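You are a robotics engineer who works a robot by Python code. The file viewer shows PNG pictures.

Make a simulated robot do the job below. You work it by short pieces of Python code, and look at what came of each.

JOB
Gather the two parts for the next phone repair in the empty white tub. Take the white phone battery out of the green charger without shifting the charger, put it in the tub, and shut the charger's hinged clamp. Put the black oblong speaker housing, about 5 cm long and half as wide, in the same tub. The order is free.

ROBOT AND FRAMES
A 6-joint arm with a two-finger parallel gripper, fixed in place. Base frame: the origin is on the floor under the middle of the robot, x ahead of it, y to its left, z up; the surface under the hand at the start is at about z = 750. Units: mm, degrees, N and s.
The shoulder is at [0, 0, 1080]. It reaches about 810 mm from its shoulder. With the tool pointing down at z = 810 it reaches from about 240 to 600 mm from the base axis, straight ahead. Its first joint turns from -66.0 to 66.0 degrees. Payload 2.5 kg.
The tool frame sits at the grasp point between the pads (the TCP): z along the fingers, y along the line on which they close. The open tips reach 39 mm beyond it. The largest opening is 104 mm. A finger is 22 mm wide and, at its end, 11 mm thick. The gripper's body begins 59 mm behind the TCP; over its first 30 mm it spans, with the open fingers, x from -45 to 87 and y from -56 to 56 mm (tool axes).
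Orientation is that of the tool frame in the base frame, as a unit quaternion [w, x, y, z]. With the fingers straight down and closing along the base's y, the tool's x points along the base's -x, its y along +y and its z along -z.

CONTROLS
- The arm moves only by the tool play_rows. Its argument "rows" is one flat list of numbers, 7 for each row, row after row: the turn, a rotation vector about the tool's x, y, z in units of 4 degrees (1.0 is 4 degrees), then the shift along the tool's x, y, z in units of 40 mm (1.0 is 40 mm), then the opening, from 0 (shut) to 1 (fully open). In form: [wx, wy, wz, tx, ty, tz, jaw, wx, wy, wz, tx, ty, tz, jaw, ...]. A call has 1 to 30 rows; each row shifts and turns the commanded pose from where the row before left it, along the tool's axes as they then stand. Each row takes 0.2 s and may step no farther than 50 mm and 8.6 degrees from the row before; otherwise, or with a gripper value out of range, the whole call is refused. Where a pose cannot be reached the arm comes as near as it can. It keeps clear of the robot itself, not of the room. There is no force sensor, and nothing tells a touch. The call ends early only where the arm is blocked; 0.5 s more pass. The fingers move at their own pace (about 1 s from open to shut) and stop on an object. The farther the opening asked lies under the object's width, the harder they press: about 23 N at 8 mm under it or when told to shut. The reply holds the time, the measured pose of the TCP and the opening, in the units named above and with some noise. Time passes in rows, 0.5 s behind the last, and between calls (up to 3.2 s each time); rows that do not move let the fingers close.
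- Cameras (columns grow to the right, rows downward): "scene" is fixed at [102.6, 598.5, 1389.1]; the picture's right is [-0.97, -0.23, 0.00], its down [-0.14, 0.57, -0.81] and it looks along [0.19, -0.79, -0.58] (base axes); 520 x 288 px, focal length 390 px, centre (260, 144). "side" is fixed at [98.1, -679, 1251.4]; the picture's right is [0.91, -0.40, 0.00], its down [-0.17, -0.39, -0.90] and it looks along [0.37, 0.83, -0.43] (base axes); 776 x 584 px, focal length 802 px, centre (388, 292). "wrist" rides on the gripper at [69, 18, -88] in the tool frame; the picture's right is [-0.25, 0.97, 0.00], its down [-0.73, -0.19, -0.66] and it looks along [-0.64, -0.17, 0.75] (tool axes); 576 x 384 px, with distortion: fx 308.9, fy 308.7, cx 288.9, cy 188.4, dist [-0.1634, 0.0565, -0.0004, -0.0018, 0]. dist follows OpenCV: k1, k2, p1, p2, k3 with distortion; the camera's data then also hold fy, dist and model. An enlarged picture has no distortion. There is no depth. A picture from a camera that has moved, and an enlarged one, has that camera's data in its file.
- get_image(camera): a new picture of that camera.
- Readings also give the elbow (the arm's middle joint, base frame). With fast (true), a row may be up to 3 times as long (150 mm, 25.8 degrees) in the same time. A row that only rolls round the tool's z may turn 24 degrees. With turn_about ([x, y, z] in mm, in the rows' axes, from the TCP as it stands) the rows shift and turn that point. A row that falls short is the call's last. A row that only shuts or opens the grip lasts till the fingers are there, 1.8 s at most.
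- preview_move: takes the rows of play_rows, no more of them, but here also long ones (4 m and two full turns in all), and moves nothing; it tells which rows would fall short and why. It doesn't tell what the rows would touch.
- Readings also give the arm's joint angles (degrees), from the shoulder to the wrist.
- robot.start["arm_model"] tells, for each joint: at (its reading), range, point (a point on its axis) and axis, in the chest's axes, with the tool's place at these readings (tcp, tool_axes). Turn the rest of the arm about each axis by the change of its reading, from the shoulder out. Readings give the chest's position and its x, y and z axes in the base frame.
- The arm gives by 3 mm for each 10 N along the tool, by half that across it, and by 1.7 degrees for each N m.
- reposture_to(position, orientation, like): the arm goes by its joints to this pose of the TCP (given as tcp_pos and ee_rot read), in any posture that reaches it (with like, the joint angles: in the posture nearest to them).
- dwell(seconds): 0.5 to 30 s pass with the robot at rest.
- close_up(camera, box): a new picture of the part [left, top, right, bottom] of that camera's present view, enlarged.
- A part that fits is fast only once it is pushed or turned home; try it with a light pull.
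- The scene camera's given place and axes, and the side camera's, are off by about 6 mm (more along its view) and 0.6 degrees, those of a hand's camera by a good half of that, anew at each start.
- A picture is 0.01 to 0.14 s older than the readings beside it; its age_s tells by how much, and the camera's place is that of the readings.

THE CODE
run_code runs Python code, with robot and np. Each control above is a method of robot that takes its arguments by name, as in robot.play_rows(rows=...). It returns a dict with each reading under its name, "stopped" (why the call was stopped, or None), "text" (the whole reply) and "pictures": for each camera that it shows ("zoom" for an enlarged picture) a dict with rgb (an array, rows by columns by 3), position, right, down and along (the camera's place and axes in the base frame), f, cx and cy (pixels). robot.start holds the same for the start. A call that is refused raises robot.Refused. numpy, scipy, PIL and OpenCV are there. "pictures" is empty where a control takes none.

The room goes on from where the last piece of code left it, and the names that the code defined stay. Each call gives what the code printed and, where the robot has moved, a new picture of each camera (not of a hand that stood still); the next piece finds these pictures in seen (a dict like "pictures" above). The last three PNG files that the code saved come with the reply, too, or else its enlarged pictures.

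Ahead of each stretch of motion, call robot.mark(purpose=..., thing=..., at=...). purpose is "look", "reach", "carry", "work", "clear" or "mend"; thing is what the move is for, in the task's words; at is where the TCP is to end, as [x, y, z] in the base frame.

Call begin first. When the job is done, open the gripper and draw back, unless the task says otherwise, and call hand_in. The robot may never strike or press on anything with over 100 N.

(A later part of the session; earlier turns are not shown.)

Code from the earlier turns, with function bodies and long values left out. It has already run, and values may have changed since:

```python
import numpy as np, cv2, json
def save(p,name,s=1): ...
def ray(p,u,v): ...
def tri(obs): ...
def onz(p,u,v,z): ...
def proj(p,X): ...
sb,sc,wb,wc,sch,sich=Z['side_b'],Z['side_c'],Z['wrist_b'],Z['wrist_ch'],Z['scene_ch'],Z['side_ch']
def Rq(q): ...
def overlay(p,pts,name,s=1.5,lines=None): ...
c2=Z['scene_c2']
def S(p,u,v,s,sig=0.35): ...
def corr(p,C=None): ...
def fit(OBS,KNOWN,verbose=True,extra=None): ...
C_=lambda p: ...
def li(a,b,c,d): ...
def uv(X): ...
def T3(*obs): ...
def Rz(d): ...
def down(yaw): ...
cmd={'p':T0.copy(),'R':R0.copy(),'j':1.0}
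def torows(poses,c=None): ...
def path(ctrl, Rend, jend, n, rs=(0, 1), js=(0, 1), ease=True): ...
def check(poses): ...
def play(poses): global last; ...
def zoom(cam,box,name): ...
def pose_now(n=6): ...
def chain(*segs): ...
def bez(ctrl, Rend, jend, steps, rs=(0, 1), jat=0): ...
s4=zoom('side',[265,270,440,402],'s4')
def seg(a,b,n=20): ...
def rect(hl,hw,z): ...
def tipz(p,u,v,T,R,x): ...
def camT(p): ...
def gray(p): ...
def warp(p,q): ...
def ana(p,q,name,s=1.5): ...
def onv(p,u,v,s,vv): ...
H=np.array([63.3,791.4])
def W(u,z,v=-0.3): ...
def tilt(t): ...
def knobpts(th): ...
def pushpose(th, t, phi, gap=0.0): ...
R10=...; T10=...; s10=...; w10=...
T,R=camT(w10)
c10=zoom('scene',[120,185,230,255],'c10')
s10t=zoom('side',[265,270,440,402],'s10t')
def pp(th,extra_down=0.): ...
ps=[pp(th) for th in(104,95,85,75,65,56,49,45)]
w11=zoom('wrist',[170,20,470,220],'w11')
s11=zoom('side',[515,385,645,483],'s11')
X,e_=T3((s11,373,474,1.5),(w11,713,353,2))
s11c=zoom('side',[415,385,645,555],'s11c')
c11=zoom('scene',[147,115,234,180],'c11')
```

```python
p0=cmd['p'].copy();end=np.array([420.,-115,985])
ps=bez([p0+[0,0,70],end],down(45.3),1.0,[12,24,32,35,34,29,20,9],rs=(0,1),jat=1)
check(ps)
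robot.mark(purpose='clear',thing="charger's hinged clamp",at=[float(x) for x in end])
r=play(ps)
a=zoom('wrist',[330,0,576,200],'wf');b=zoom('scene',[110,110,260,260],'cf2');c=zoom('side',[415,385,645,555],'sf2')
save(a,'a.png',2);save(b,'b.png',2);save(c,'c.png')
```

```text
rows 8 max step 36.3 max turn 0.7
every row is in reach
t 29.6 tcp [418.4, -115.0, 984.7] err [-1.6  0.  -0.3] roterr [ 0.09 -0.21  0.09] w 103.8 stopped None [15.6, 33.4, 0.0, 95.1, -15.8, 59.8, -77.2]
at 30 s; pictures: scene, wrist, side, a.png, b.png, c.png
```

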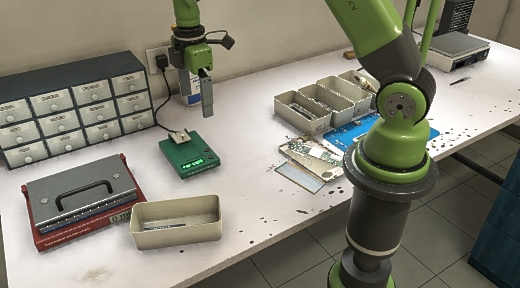

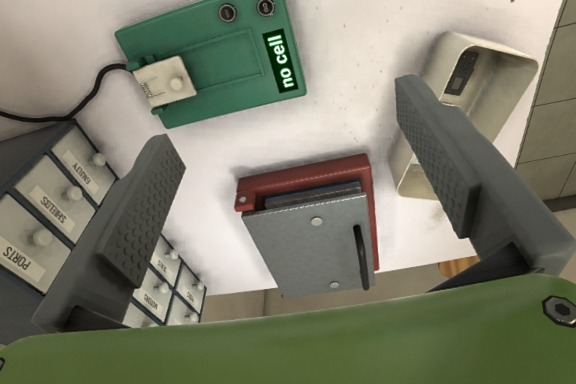

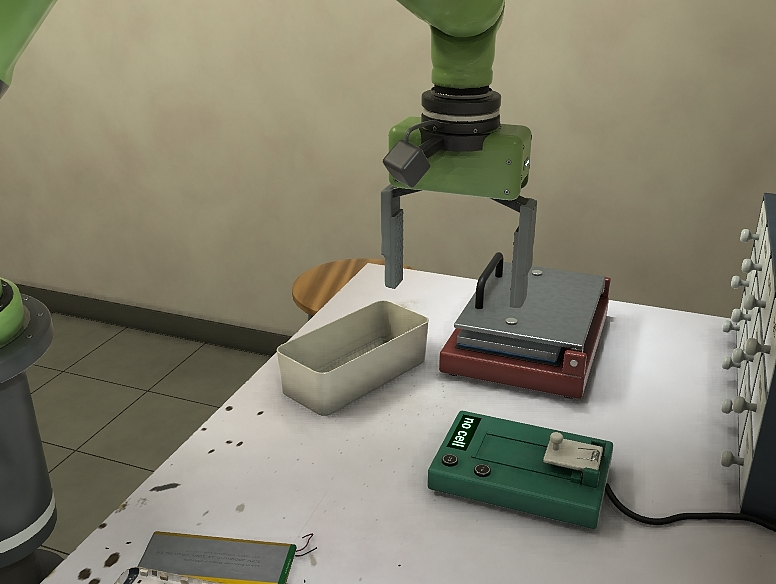

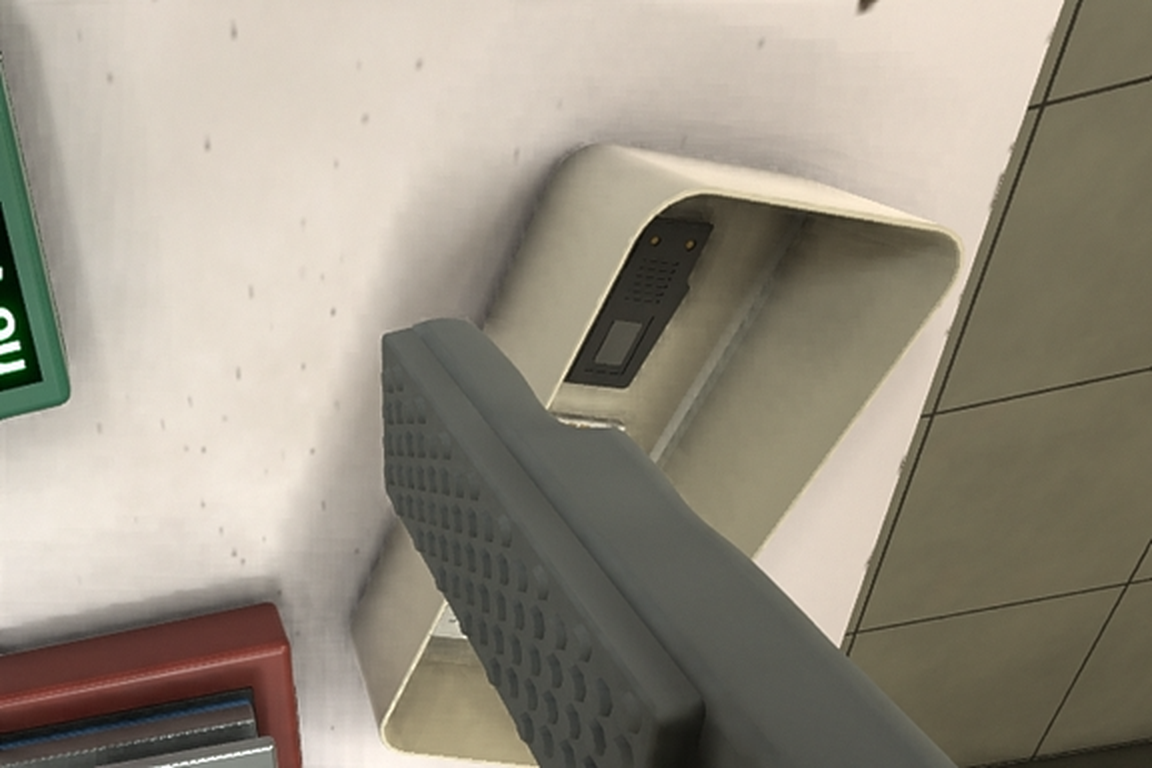

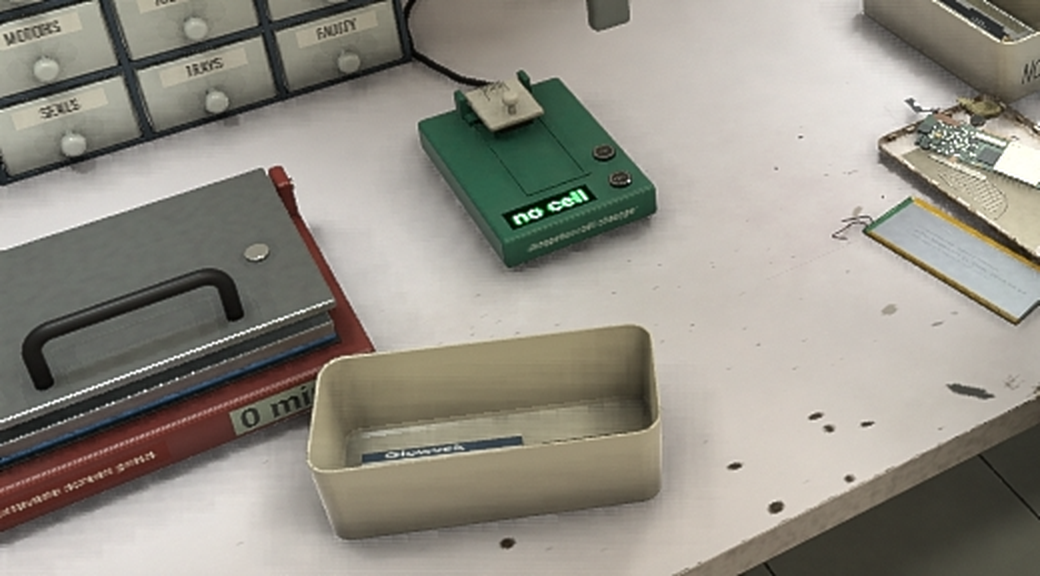

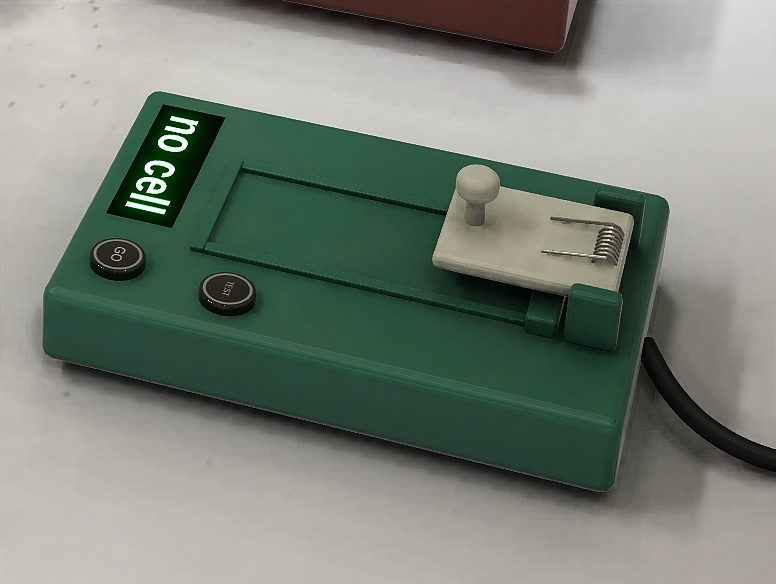

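Request:
hand_in()

```text
Handed in.
```

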